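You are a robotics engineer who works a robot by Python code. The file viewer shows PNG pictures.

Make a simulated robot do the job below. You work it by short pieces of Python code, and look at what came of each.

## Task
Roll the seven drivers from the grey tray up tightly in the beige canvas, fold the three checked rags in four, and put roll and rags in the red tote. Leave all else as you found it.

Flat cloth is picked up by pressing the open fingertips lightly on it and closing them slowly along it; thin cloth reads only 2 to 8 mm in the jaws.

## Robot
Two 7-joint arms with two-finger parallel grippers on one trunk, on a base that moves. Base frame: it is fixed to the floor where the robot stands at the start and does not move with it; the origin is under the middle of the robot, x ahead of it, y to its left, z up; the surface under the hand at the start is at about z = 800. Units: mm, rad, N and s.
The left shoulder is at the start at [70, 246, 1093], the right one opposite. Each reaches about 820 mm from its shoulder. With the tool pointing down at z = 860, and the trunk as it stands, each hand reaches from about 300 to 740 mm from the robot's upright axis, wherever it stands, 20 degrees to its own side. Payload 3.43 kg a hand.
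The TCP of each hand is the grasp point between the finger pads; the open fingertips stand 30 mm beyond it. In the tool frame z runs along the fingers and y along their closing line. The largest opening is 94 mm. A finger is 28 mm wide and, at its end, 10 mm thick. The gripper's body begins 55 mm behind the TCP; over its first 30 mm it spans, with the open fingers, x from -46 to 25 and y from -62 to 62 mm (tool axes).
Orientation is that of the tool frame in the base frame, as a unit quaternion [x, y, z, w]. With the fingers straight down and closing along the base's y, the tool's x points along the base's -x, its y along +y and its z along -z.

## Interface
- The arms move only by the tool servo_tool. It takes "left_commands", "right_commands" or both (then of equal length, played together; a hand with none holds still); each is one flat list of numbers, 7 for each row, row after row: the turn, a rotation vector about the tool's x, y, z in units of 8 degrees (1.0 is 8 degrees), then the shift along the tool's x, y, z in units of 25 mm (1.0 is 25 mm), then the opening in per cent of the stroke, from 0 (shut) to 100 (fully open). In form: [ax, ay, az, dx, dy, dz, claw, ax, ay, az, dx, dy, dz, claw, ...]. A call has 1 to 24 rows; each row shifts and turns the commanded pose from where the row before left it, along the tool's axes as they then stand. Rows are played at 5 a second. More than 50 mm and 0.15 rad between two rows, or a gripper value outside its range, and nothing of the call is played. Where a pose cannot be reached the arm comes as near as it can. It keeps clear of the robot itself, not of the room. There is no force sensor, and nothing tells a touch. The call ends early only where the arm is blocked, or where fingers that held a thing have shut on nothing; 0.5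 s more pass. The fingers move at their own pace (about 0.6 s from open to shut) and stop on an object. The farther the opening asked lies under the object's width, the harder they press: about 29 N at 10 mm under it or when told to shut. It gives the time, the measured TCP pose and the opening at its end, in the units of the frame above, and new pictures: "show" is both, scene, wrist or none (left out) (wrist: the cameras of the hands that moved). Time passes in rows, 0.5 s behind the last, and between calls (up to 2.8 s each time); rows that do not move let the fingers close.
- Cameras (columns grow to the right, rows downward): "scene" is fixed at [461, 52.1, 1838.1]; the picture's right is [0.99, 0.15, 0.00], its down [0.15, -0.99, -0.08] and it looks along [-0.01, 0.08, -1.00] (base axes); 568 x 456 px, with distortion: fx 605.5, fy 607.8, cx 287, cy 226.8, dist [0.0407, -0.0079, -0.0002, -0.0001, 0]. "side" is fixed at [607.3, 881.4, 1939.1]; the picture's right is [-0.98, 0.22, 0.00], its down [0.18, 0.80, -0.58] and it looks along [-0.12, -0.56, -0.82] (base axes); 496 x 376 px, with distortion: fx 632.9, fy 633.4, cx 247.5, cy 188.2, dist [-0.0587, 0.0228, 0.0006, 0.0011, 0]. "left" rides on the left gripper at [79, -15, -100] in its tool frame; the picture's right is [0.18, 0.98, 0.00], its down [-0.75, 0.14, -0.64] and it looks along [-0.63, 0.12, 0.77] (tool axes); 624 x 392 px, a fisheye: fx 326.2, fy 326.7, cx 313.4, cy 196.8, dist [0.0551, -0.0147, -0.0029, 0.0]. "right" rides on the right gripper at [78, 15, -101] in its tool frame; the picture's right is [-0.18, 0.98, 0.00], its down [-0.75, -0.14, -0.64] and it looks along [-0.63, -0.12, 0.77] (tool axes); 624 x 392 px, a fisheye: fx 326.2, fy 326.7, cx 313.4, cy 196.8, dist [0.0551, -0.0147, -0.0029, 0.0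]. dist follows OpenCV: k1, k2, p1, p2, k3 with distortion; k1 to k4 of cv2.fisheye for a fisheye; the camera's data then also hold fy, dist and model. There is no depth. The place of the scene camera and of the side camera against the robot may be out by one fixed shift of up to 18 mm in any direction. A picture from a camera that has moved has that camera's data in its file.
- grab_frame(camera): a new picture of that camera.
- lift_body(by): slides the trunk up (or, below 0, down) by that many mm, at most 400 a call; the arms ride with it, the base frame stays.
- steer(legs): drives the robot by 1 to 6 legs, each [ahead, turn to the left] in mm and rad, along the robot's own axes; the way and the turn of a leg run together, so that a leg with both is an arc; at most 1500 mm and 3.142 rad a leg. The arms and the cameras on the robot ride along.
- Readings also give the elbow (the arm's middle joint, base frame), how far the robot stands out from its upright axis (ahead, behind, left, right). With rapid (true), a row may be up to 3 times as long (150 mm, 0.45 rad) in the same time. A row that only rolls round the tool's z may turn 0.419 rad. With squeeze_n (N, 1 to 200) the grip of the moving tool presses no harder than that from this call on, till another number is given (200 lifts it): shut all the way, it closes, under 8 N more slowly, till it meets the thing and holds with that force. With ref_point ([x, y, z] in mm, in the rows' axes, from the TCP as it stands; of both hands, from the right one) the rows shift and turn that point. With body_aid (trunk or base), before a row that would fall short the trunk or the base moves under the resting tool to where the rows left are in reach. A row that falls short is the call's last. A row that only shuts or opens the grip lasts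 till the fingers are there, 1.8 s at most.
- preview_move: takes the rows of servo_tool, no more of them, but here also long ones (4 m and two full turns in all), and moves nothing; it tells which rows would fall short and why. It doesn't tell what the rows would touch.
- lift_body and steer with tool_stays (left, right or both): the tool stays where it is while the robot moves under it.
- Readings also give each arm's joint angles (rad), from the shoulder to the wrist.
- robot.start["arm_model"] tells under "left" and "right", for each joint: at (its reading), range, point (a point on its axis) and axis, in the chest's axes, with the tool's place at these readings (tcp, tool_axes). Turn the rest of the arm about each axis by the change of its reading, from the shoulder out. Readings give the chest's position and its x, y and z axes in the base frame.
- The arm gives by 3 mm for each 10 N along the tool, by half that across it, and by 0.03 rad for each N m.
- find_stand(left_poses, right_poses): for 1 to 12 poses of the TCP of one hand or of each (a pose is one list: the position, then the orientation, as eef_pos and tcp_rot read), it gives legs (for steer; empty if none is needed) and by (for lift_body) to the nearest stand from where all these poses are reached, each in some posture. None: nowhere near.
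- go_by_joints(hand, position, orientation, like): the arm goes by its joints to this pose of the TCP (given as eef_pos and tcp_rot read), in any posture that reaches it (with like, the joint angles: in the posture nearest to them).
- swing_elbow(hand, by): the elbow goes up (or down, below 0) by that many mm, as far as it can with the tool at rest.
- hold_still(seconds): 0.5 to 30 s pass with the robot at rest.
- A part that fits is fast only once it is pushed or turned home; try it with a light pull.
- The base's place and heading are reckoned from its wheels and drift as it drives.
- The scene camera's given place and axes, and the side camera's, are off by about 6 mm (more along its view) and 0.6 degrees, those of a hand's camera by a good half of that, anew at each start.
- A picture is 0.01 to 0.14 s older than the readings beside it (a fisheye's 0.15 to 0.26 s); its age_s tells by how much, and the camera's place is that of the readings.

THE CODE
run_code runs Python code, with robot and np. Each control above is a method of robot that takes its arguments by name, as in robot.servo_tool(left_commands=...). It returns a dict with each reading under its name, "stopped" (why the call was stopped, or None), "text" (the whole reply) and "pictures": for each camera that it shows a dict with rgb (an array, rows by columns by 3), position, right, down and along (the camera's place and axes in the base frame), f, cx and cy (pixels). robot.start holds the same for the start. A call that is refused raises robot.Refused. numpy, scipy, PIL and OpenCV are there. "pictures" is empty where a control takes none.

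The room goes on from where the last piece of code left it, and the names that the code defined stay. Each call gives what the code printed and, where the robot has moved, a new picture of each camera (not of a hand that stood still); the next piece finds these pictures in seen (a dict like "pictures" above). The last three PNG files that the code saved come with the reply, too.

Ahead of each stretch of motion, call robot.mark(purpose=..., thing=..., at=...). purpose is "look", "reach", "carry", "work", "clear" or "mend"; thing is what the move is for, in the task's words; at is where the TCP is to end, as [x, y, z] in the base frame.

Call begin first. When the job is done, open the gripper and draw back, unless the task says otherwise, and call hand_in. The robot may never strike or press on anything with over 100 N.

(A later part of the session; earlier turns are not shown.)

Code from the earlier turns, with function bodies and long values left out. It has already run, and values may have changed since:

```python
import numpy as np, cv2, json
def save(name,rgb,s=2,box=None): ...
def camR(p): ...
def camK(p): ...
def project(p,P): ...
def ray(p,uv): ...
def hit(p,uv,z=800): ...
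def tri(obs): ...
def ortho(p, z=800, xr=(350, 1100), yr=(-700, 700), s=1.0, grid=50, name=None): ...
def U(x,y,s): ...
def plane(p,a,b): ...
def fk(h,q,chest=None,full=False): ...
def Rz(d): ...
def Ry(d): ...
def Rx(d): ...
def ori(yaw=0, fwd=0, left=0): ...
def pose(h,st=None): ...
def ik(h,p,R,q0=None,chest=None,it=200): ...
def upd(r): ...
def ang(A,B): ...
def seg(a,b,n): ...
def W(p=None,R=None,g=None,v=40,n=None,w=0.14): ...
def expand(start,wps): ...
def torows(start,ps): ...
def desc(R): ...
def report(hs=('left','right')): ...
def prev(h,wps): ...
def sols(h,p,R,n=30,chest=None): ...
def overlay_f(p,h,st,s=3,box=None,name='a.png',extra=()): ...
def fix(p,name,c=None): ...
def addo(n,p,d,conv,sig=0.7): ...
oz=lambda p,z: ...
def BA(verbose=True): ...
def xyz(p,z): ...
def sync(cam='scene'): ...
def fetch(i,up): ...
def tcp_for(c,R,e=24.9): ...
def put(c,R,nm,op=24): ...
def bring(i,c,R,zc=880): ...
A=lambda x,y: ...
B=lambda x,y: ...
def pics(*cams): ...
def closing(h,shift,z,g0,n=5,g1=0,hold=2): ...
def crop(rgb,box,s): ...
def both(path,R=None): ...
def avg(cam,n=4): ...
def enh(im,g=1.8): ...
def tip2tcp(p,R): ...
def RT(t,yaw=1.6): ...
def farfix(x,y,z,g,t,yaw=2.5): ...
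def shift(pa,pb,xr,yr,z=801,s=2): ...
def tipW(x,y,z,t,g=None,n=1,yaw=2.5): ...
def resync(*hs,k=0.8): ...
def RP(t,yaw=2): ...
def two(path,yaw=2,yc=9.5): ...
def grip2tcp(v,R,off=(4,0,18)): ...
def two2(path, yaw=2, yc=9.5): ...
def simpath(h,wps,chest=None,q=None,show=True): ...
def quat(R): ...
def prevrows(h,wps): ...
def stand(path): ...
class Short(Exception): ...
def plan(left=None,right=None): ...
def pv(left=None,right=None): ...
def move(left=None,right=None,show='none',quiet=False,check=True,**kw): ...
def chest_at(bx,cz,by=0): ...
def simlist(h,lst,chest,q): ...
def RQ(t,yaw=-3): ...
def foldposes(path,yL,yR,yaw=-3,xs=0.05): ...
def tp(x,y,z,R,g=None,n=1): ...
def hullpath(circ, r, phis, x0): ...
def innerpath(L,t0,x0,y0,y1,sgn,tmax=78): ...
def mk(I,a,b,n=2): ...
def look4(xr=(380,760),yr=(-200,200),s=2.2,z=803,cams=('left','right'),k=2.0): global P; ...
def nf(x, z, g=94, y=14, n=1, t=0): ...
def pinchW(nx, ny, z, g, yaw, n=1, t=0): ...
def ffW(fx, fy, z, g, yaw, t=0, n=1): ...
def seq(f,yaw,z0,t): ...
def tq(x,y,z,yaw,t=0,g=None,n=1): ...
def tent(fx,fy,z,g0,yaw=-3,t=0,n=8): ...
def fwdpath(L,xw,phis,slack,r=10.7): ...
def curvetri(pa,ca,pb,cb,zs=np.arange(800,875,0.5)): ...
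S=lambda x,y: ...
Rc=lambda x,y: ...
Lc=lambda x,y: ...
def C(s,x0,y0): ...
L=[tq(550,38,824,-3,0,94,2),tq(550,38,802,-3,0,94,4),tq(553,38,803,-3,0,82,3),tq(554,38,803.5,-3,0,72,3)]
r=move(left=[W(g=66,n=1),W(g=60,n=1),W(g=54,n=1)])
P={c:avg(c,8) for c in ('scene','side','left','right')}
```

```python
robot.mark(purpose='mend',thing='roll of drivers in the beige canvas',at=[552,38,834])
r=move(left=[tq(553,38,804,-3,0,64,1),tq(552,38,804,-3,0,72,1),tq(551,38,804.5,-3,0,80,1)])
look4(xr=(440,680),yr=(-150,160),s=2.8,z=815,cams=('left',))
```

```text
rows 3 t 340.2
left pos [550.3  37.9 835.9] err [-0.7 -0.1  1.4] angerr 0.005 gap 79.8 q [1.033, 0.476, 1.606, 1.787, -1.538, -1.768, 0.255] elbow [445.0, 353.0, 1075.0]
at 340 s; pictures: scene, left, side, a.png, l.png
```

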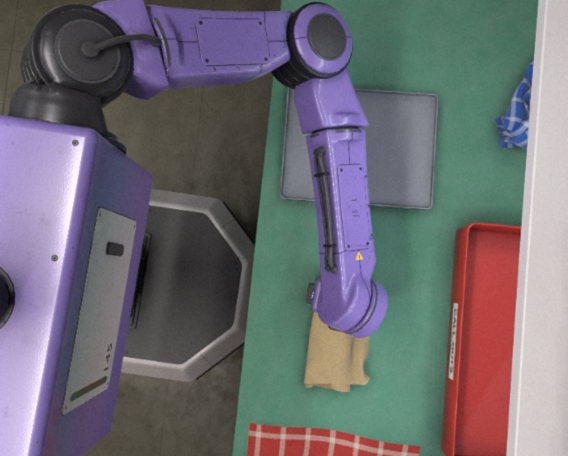

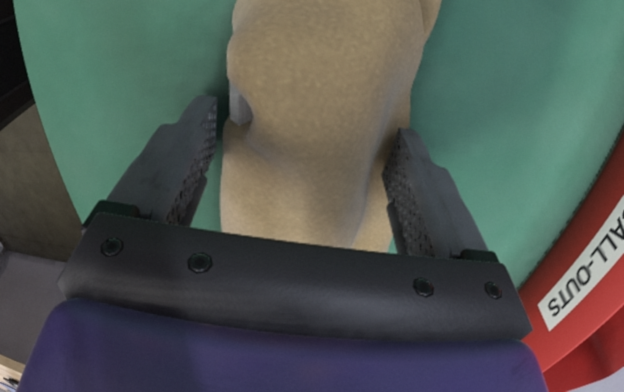

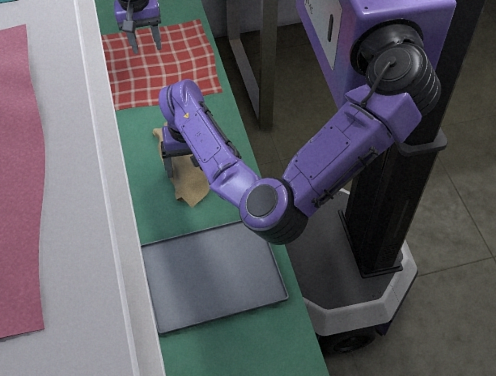

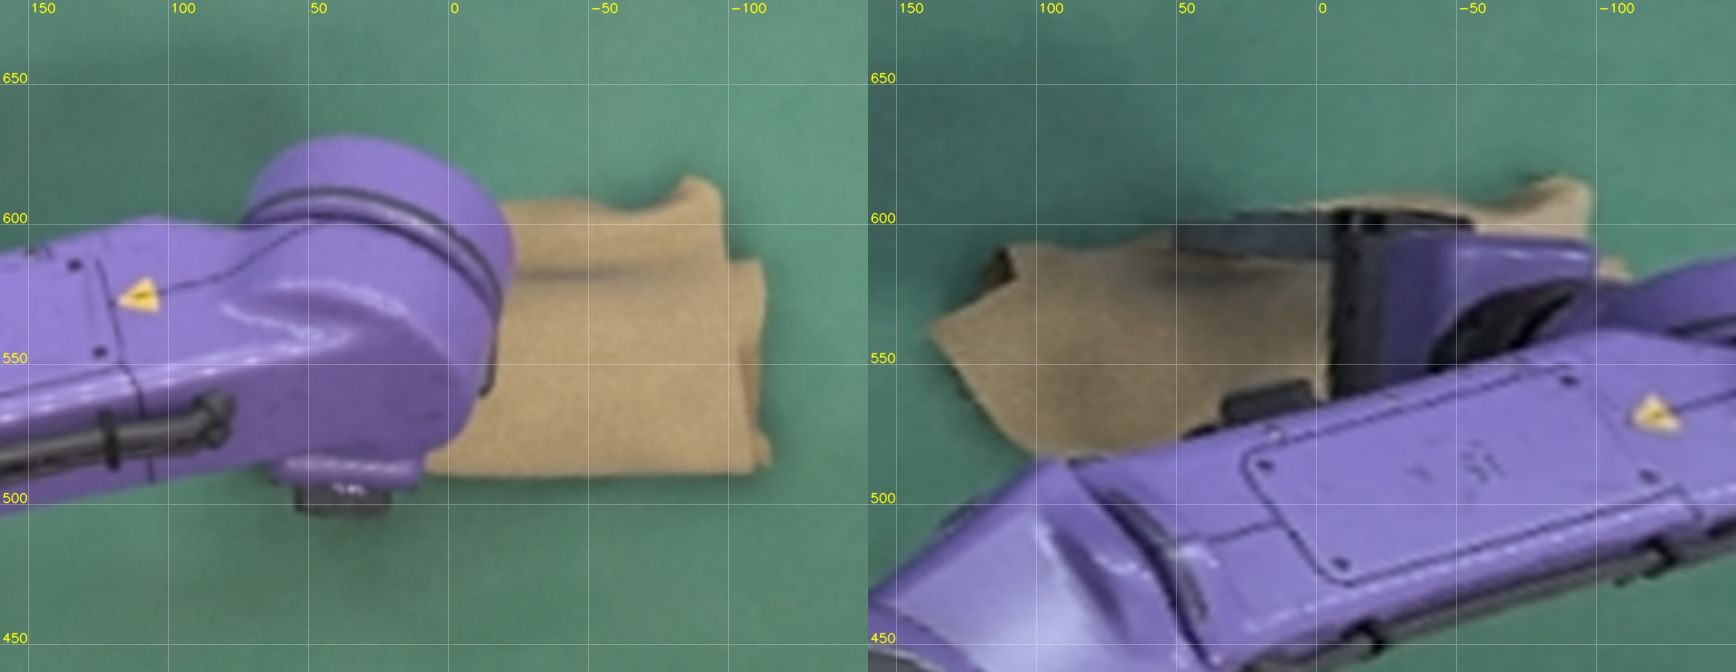

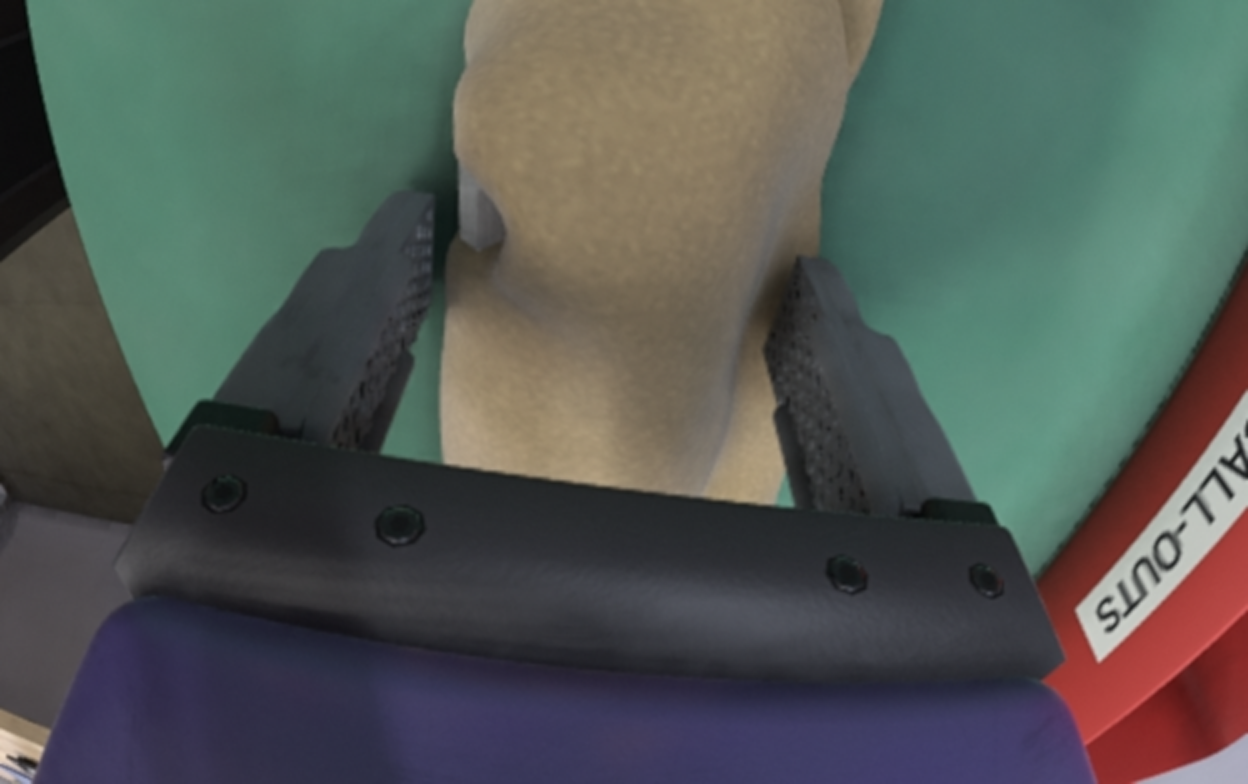

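```python
L=[tq(551,38,820,-3,0,88,2),tq(549,38,850,-3,0,88,2),tq(505,45,860,-3,25,80,4)]
robot.mark(purpose='look',thing='roll of drivers in the beige canvas',at=list(np.round(L[-1]['p'])))
move(left=L)
look4(xr=(440,680),yr=(-150,160),s=2.8,z=815,cams=('left',))
```

```text
rows 8 t 342.4
left pos [491.5  45.4 888.5] err [-0.8 -0.3  1.3] angerr 0.008 gap 79.8 q [1.059, 0.588, 1.456, 2.274, -1.953, -1.951, 0.731] elbow [434.0, 383.0, 1083.0]
at 342 s; pictures: scene, left, side, a.png, l.png
```

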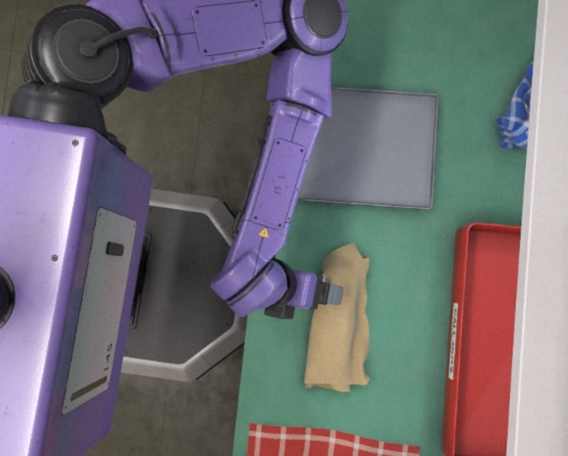

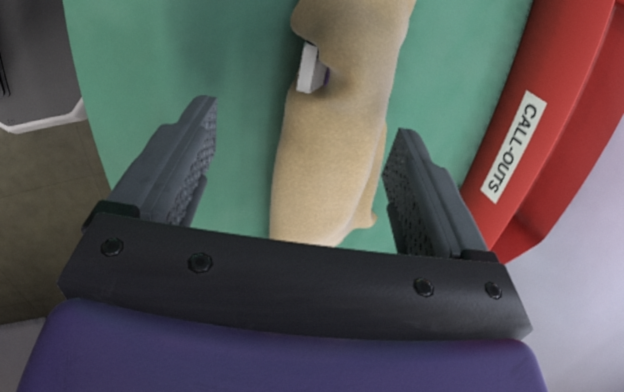

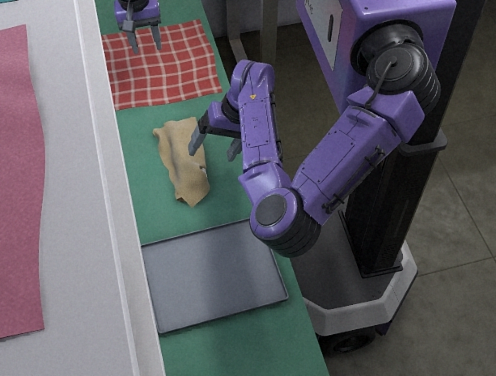

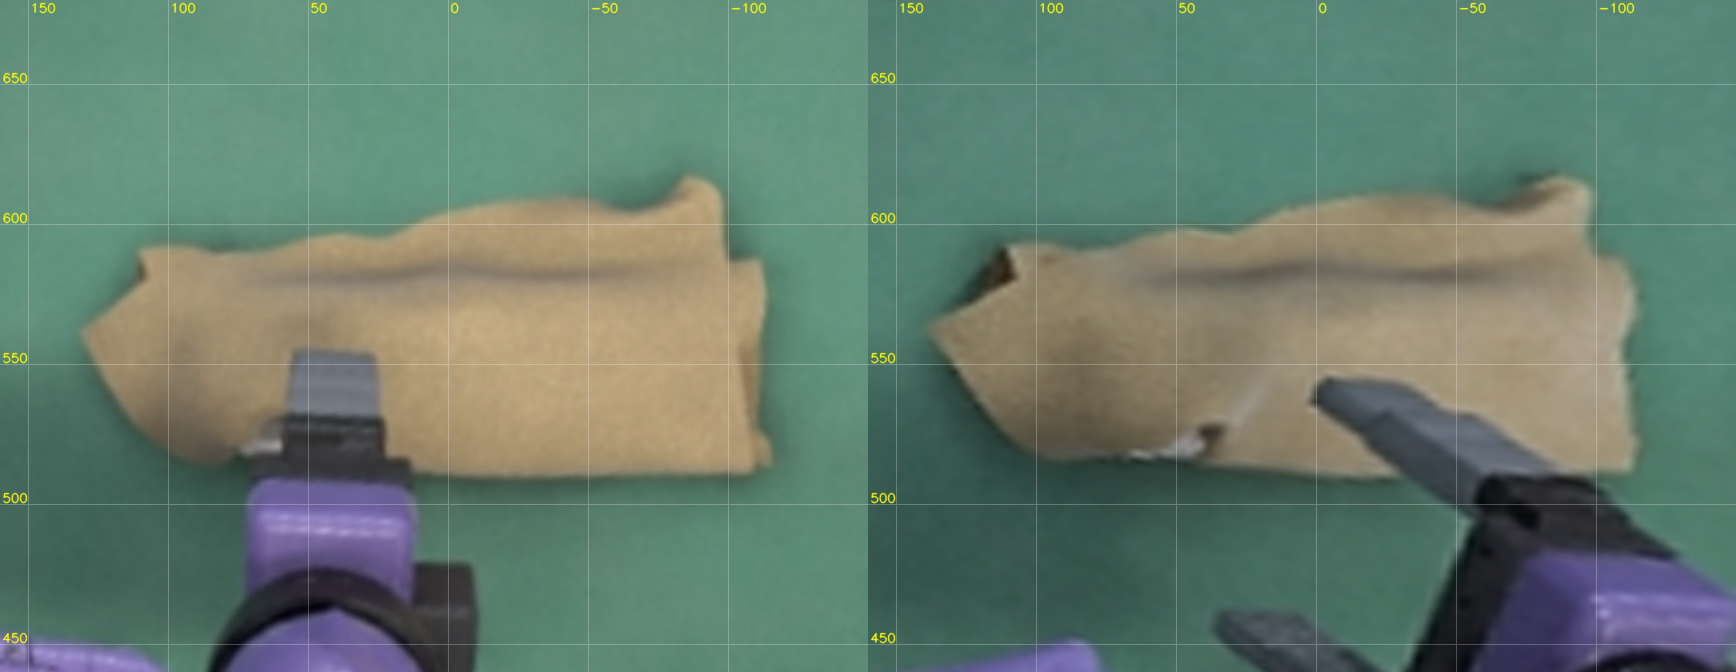

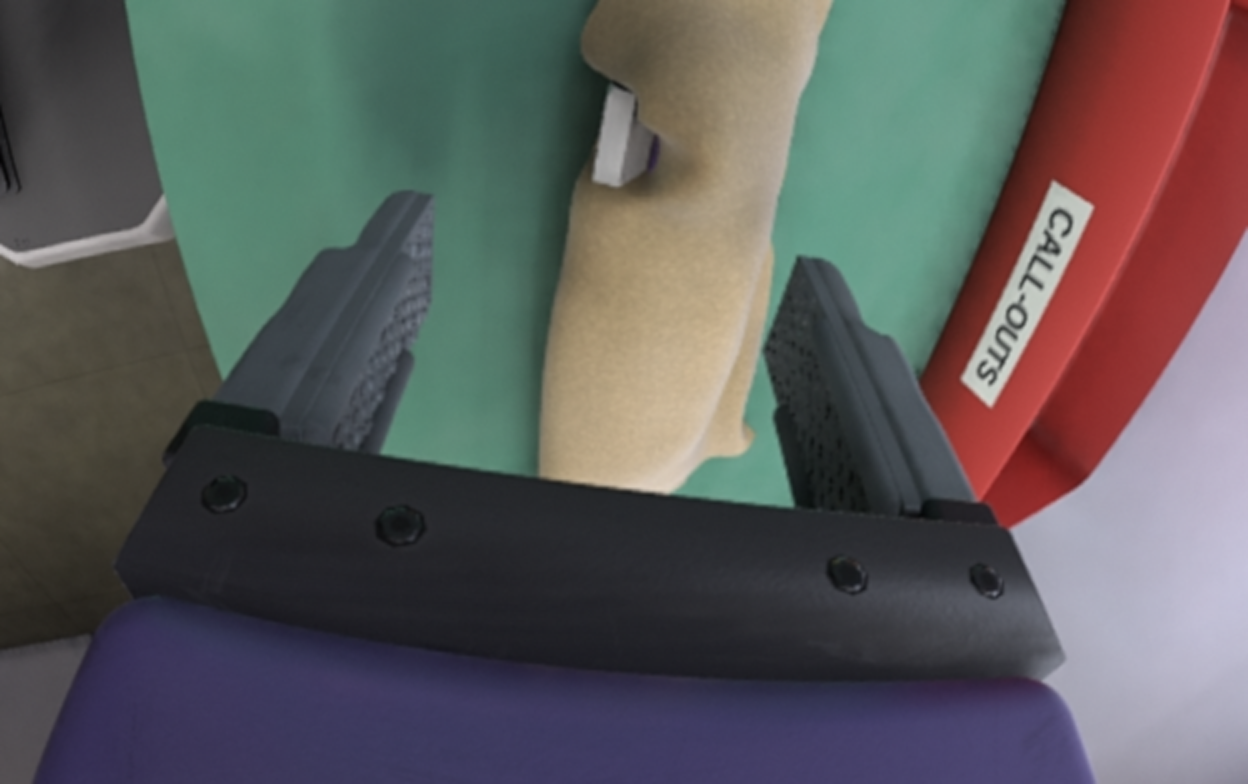

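```python
P={c:avg(c,10) for c in ('scene','side','left')}
save('l.png',enh(P['left']['rgb'],1.5),8,(270,0,400,125))
save('s.png',enh(P['side']['rgb'],2.0),12,(145,110,235,215))
save('a.png',enh(P['scene']['rgb'],2.0),12,(295,235,385,330))
print(P['left']['position'])
```

```text
[443.04956687 120.75226314 977.68666215]
at 342 s; pictures: l.png, s.png, a.png
```

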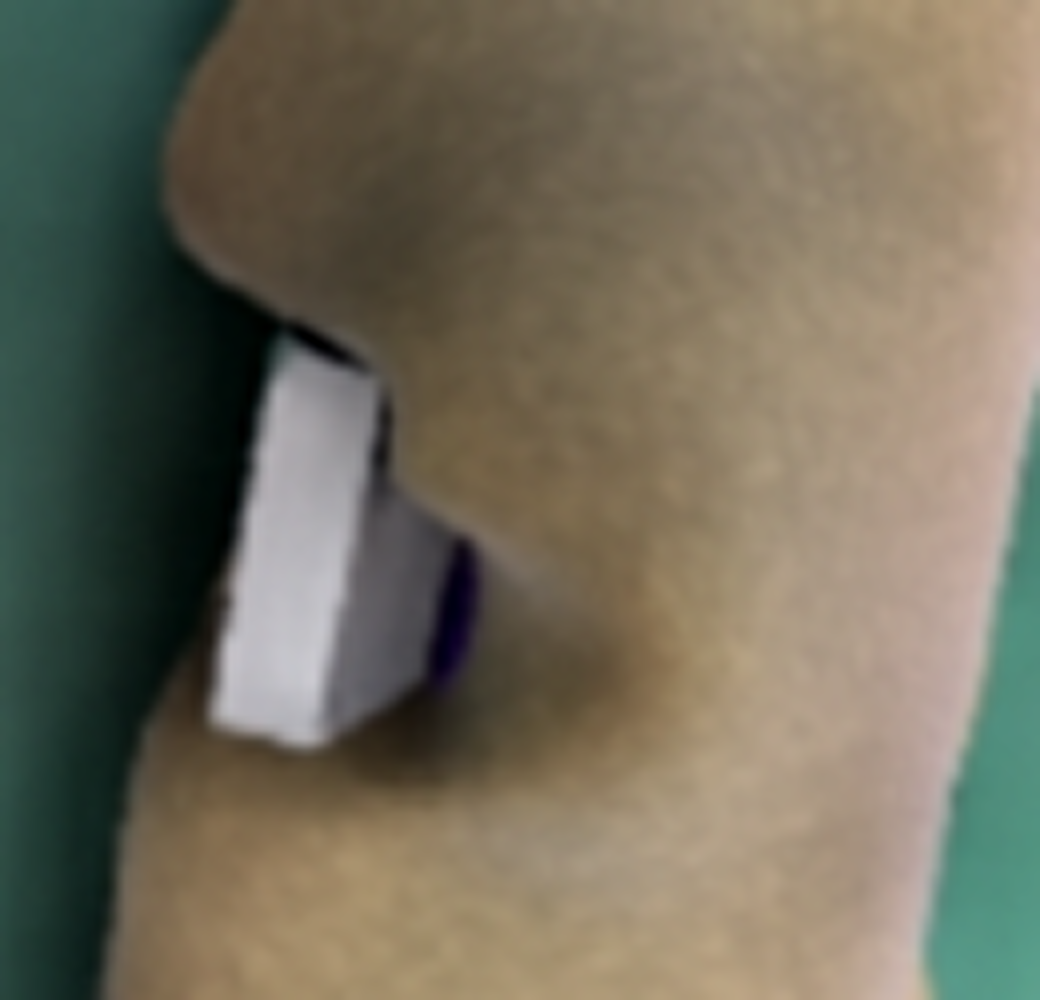

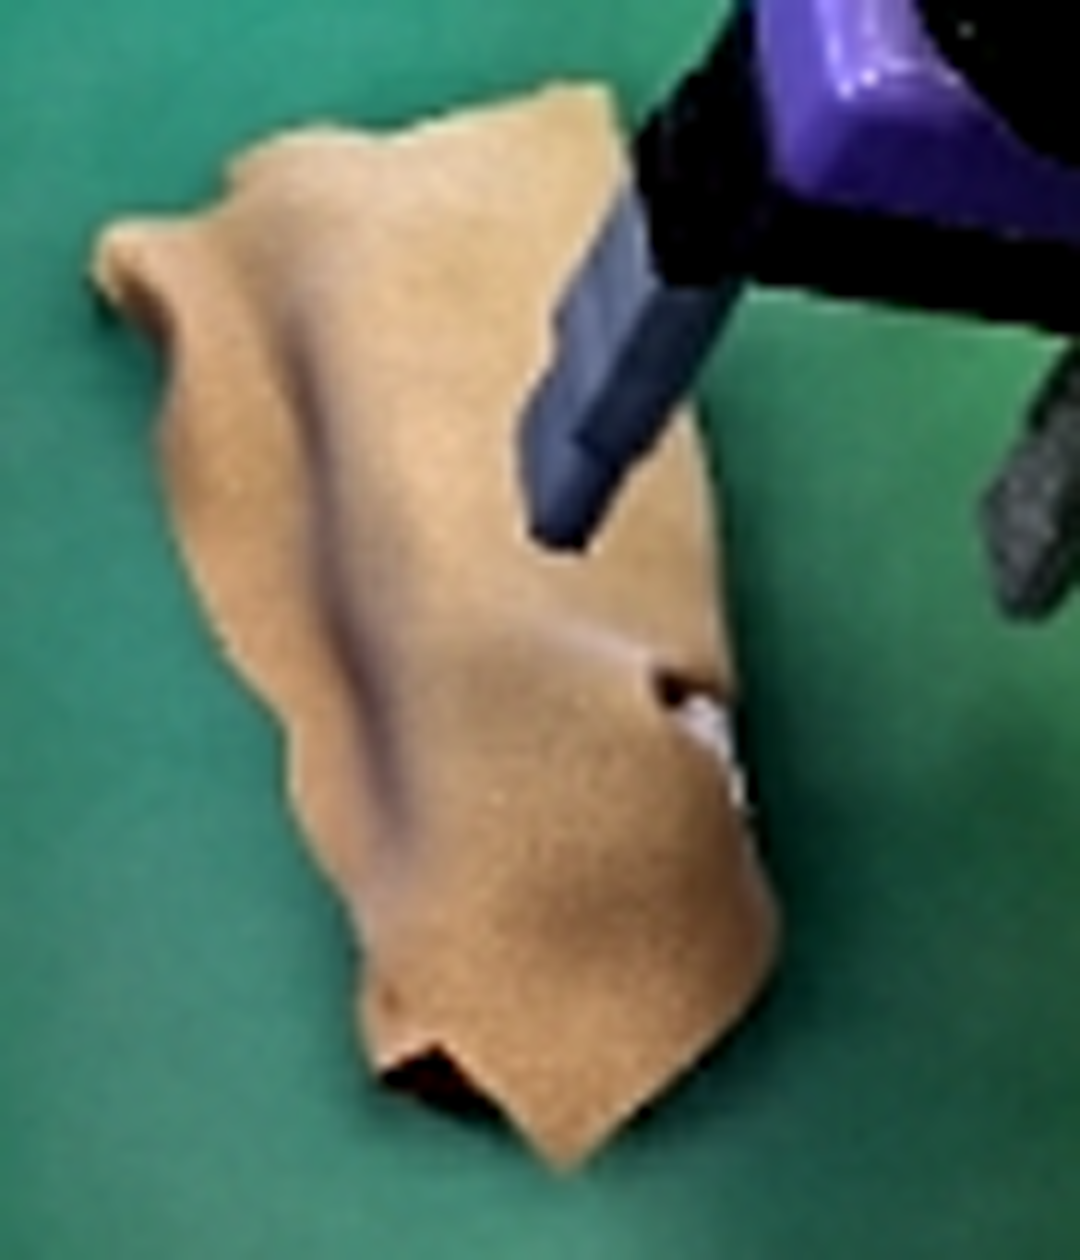

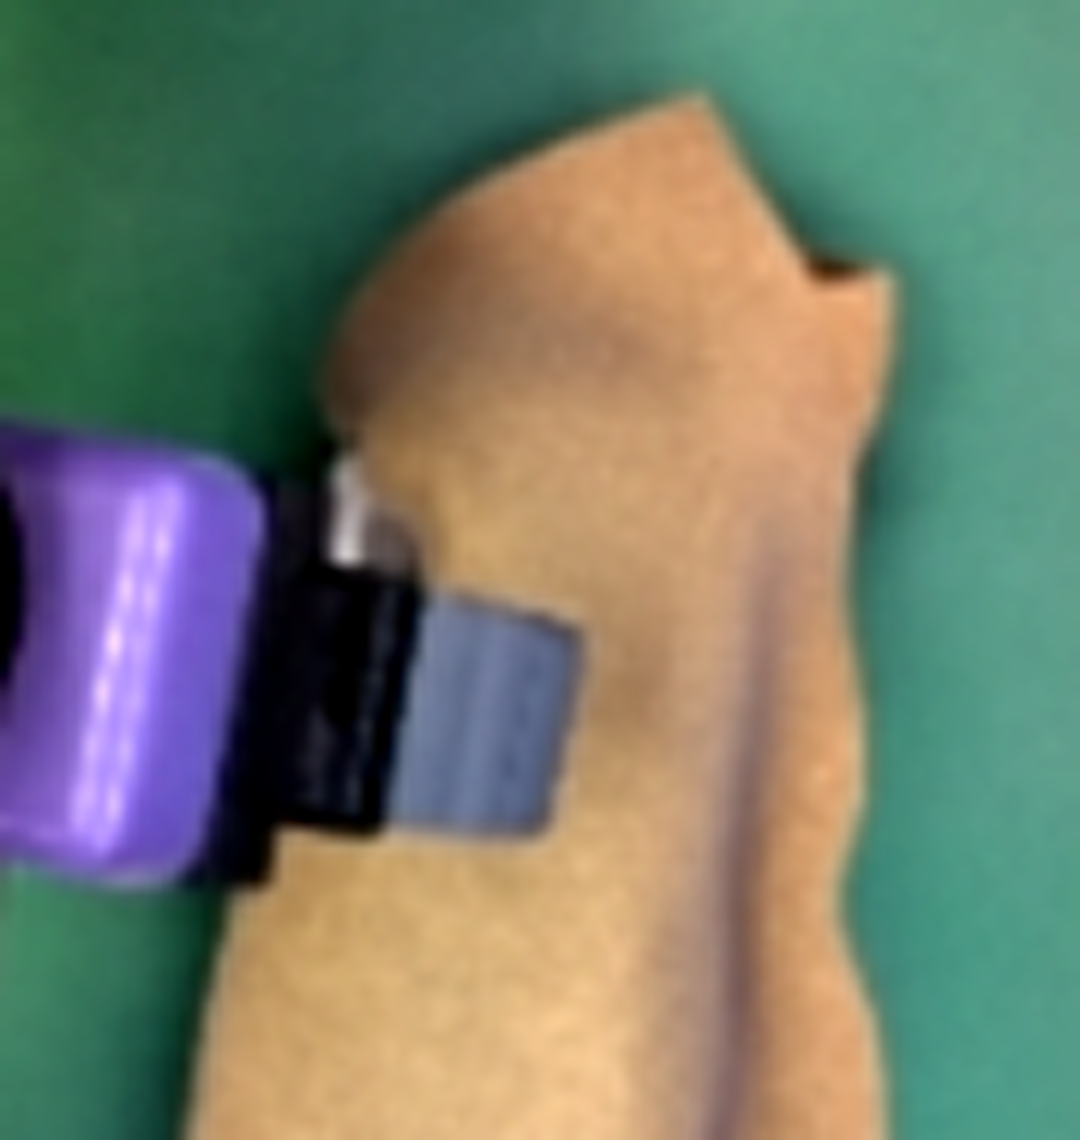

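```python
l=C(8,270,0);s=C(12,145,110);a=C(12,295,235)
print('white cap end, near top ridge',tri([(P['left'],l(378,378)),(P['scene'],a(360,458))]))
print('white pierce point',tri([(P['left'],l(325,745)),(P['side'],s(715,700))]))
print('lobe',tri([(P['left'],l(165,170)),(P['scene'],a(322,385)),(P['side'],s(780,930))]))
print('corner',tri([(P['scene'],a(705,93)),(P['side'],s(565,1175))]))
print('inner far',tri([(P['scene'],a(893,270)),(P['side'],s(378,1075))]))
print('notch',tri([(P['scene'],a(815,285)),(P['side'],s(440,1045))]))
for uv in [(285,340),(210,720),(325,745),(378,378),(430,680),(455,540),(475,600)]:
    print(uv,[np.round(hit(P['left'],l(*uv),z),1).tolist() for z in (803,810,817,824)])
for uv in [(333,460),(335,560),(365,560),(415,560)]:
    print(uv,[np.round(hit(P['scene'],a(*uv),z),1).tolist() for z in (810,824)])
```

```text
white cap end, near top ridge (array([521.34350805,  75.29300038, 825.75394574]), [1.4, 1.4])
white pierce point (array([519.56092888,  52.65282271, 830.2438246 ]), [0.6, 0.6])
lobe (array([515.43365729,  84.47952028, 800.02138838]), [0.8, 0.5, 0.9])
corner (array([562.89537582, 132.34810542, 804.14338655]), [0.3, 0.3])
inner far (array([591.78655022, 110.73346808, 814.18051326]), [0.3, 0.3])
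notch (array([580.538748  , 107.18722193, 815.07156665]), [0.3, 0.3])
(285, 340) [[526.0, 72.6, 803.0], [522.7, 74.5, 810.0], [519.3, 76.5, 817.0], [516.0, 78.4, 824.0]]
(210, 720) [[523.9, 42.0, 803.0], [520.6, 45.2, 810.0], [517.4, 48.4, 817.0], [514.1, 51.5, 824.0]]
(325, 745) [[534.2, 39.3, 803.0], [530.5, 42.6, 810.0], [526.9, 45.9, 817.0], [523.2, 49.1, 824.0]]
(378, 378) [[534.0, 69.8, 803.0], [530.4, 71.8, 810.0], [526.7, 73.9, 817.0], [523.1, 75.9, 824.0]]
(430, 680) [[542.7, 44.7, 803.0], [538.7, 47.7, 810.0], [534.7, 50.8, 817.0], [530.7, 53.8, 824.0]]
(455, 540) [[542.8, 56.7, 803.0], [538.8, 59.3, 810.0], [534.8, 61.8, 817.0], [530.8, 64.4, 824.0]]
(475, 600) [[545.6, 51.6, 803.0], [541.4, 54.3, 810.0], [537.3, 57.1, 817.0], [533.2, 59.9, 824.0]]
(333, 460) [[517.8, 73.6, 810.0], [517.0, 73.4, 824.0]]
(335, 560) [[520.0, 59.9, 810.0], [519.2, 59.8, 824.0]]
(365, 560) [[524.1, 60.5, 810.0], [523.3, 60.4, 824.0]]
(415, 560) [[531.0, 61.4, 810.0], [530.1, 61.4, 824.0]]
at 342 s; pictures: none, as the robot has not moved
```

```python
L=[tq(500,112,848,-3,28,44,5)]
robot.mark(purpose='mend',thing='beige canvas',at=[515,95,835])
move(left=L)
P1=P
look4(xr=(440,680),yr=(-150,160),s=2.8,z=815,cams=('left',))
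P['left']=avg('left',10)
save('l.png',enh(P['left']['rgb'],1.6),5.5,(220,40,420,250))
```

```text
rows 5 t 343.9
left pos [485.2 111.7 875.5] err [-0.7 -1.   1. ] angerr 0.003 gap 43.8 q [1.037, 0.857, 1.379, 2.409, -2.192, -1.778, 0.611] elbow [391.0, 446.0, 1100.0]
at 344 s; pictures: scene, left, side, a.png, l.png
```

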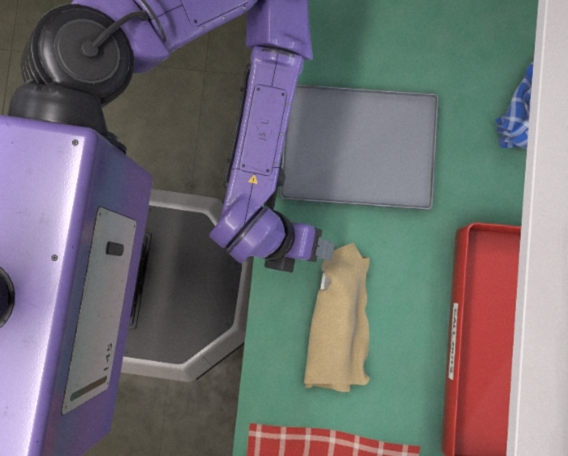

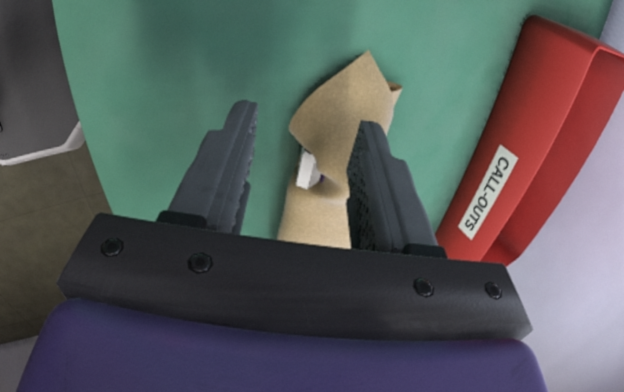

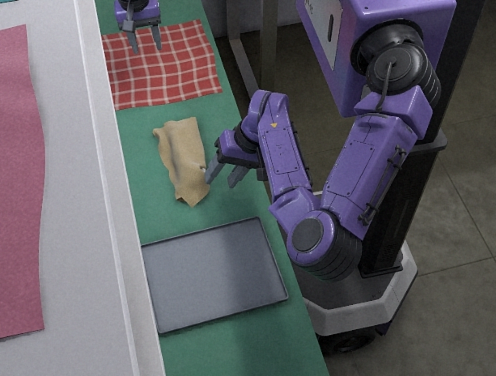

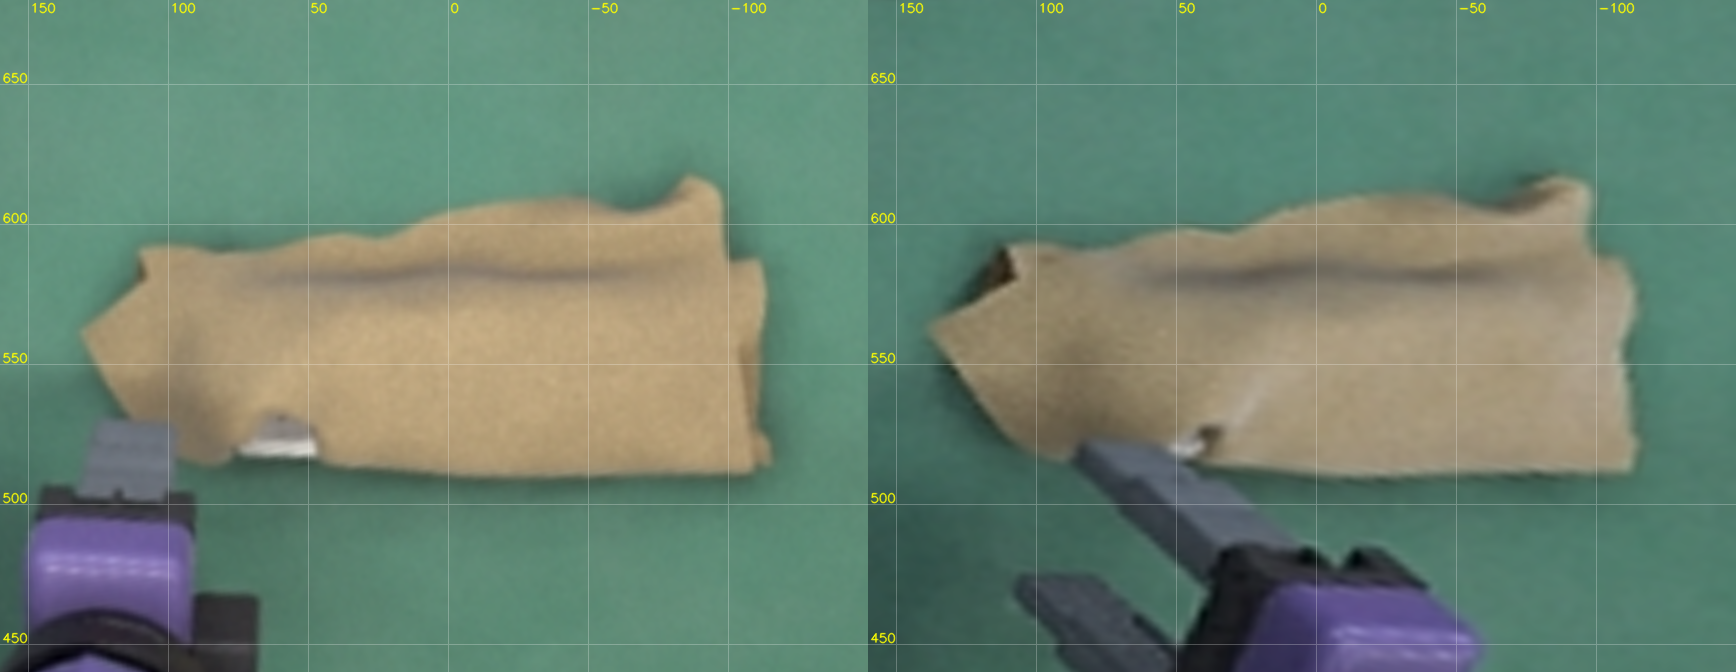

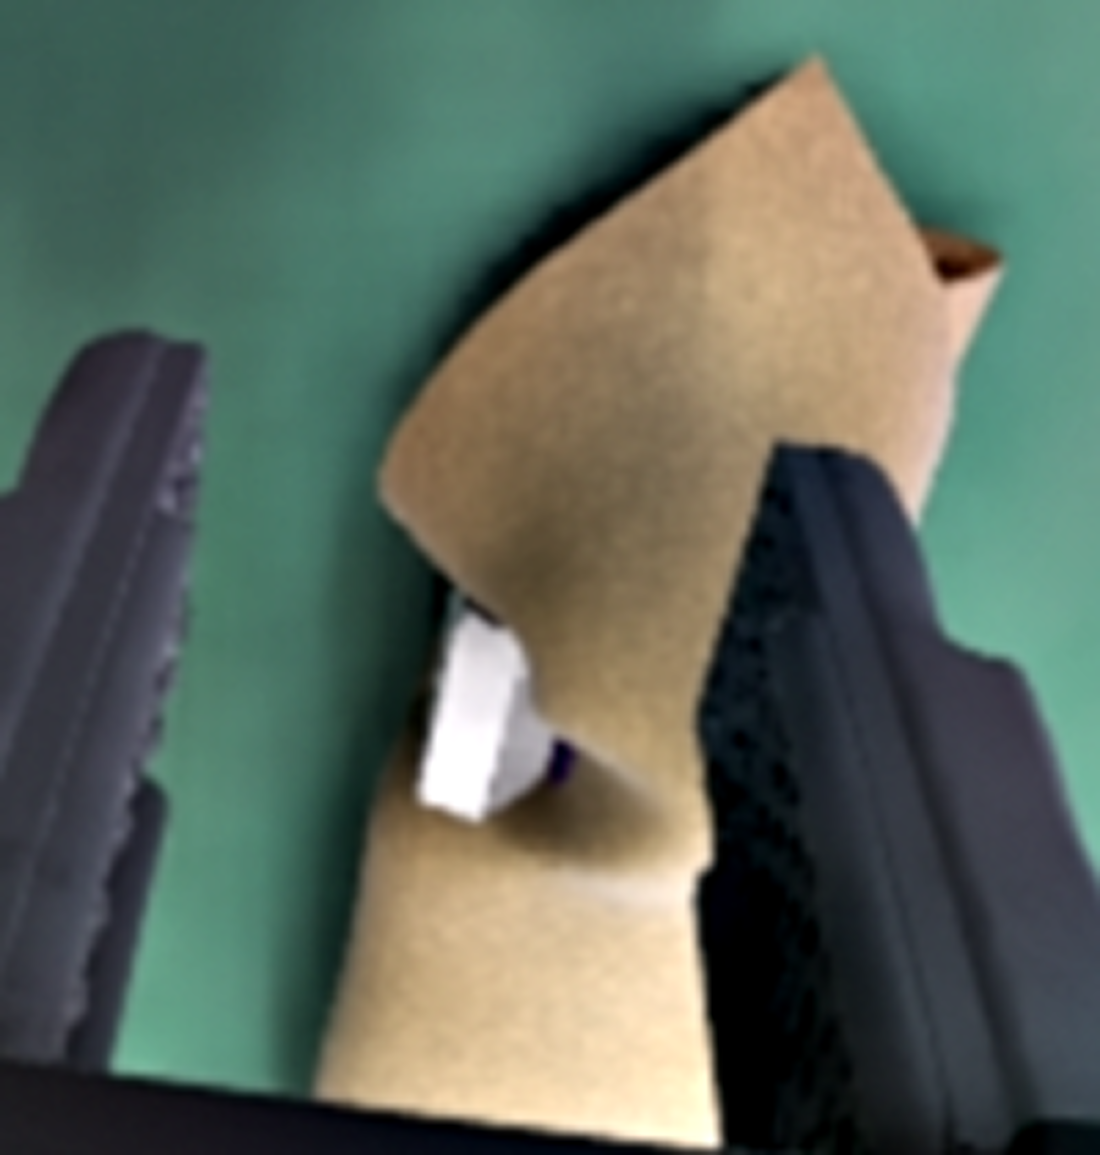

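```python
L=[tq(526,106,828,-3,6,0,4),tq(528,103,810,-3,2,0,2),tq(528,103,799.5,-3,2,0,2),W(n=1),tq(521,111,799.5,-3,2,0,2),tq(513,121,799.5,-3,2,0,2)]
robot.mark(purpose='mend',thing='beige canvas',at=[510,128,830])
move(left=L)
look4(xr=(440,680),yr=(-150,160),s=2.8,z=815,cams=('left',))
```

```text
rows 13 t 347.0
left pos [511.9 119.2 831.5] err [-0.1 -1.9  2. ] angerr 0.007 gap 0.0 q [1.086, 0.791, 1.475, 2.07, -1.651, -1.609, 0.216] elbow [409.0, 431.0, 1105.0]
at 347 s; pictures: scene, left, side, a.png, l.png
```

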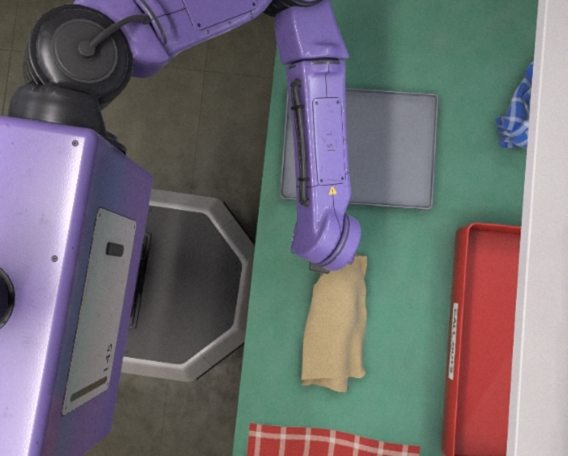

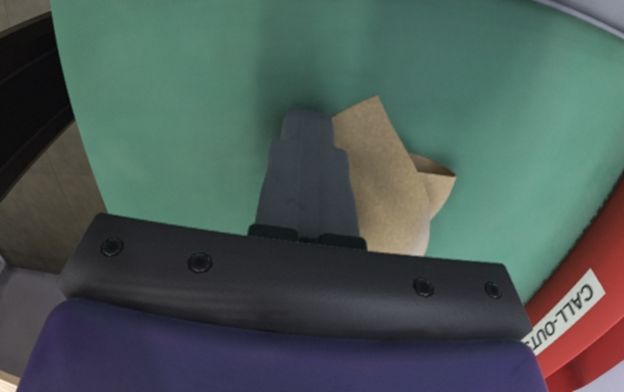

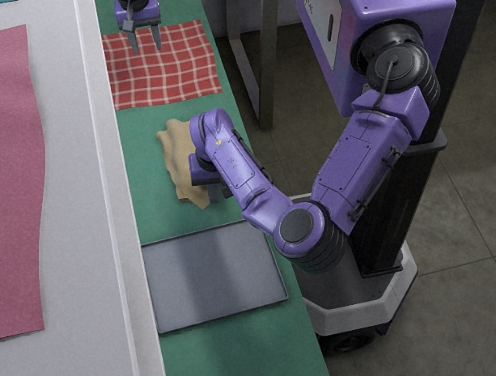

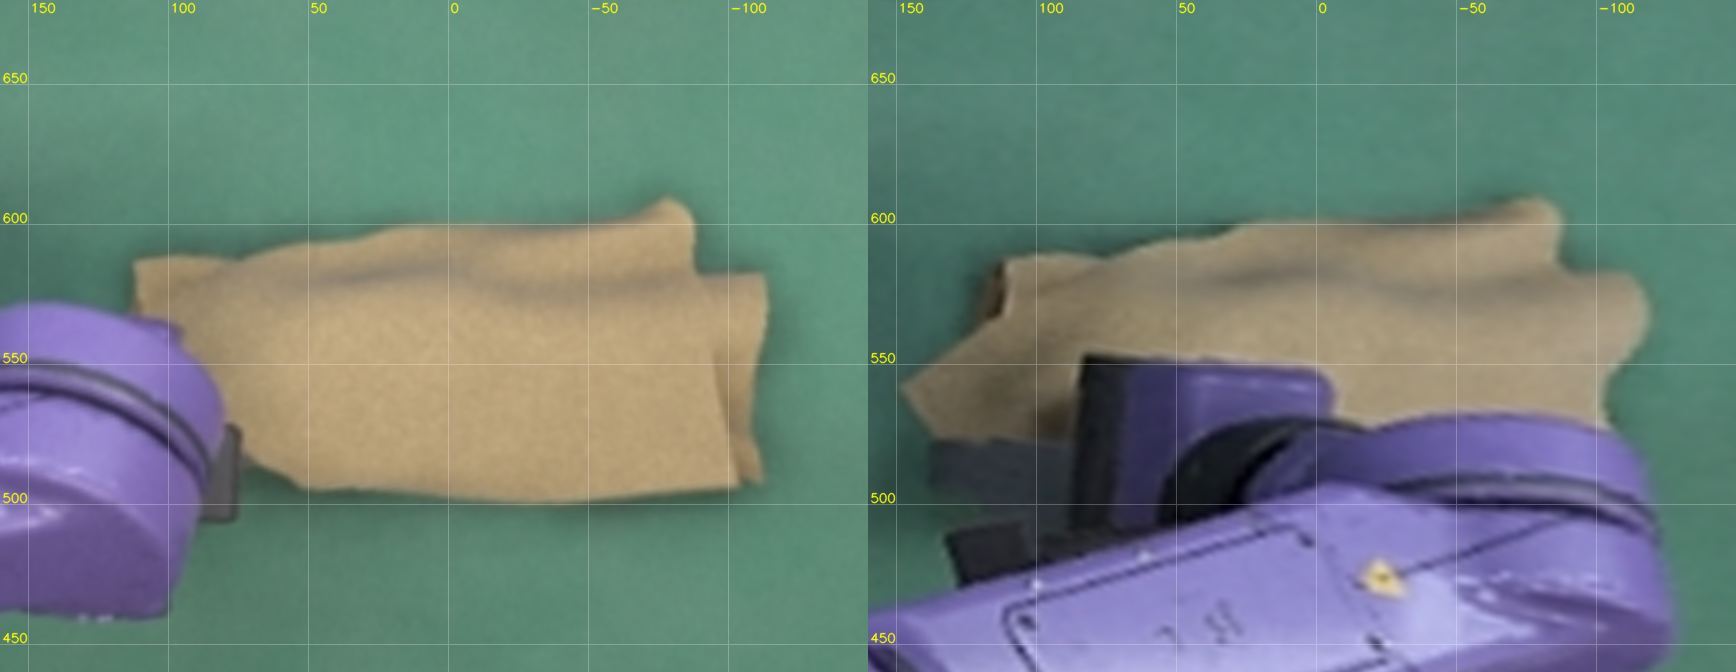

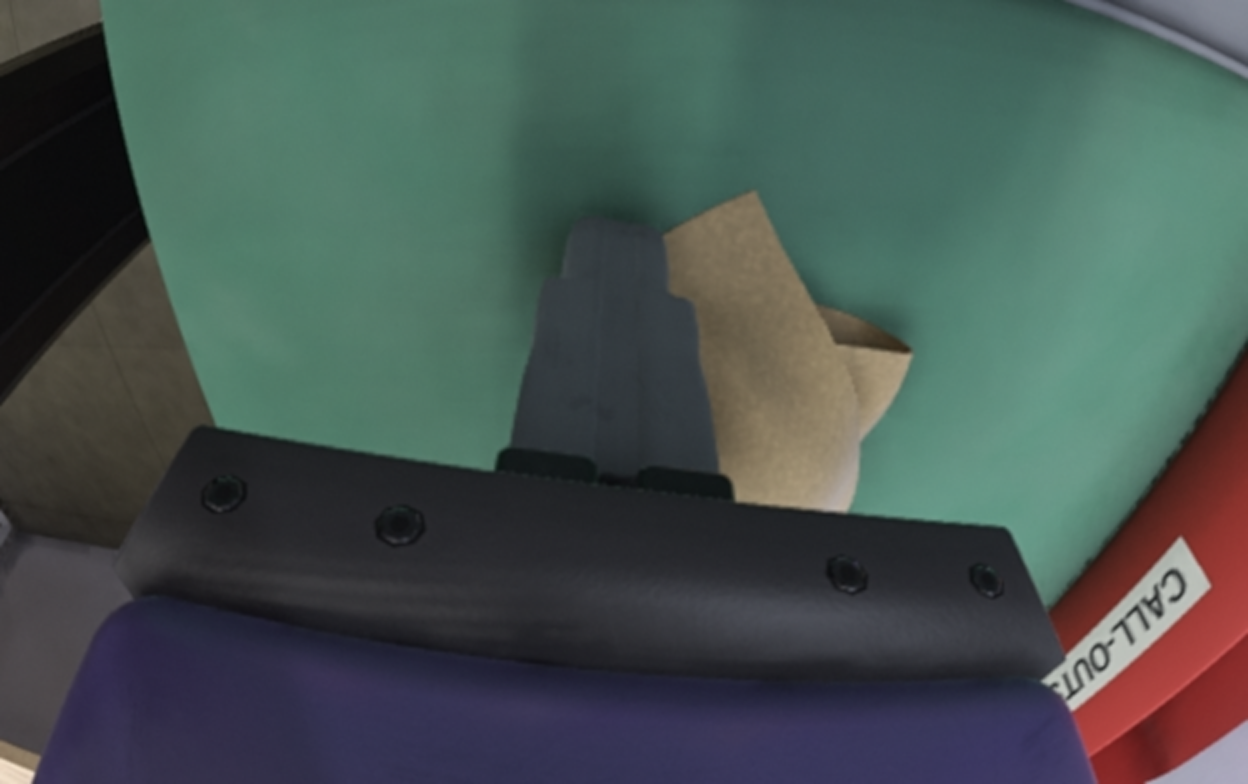

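```python
L=[tq(512,121,815,-3,4,0,1),tq(495,112,845,-3,25,40,3),tq(484,100,852,-3,36,60,2)]
print(pv(L))
move(left=L)
P1=P
look4(xr=(440,680),yr=(-150,160),s=2.8,z=815,cams=('left',))
P['left']=avg('left',10)
save('l.png',enh(P['left']['rgb'],1.6),5,(220,20,420,250))
```

```text
every row is in reach
rows 6 t 349.0
left pos [465.9 100.1 877.3] err [-0.5 -0.8  1. ] angerr 0.004 gap 59.7 q [0.979, 0.805, 1.297, 2.452, -2.386, -1.909, 0.768] elbow [391.0, 435.0, 1083.0]
at 349 s; pictures: scene, left, side, a.png, l.png
```

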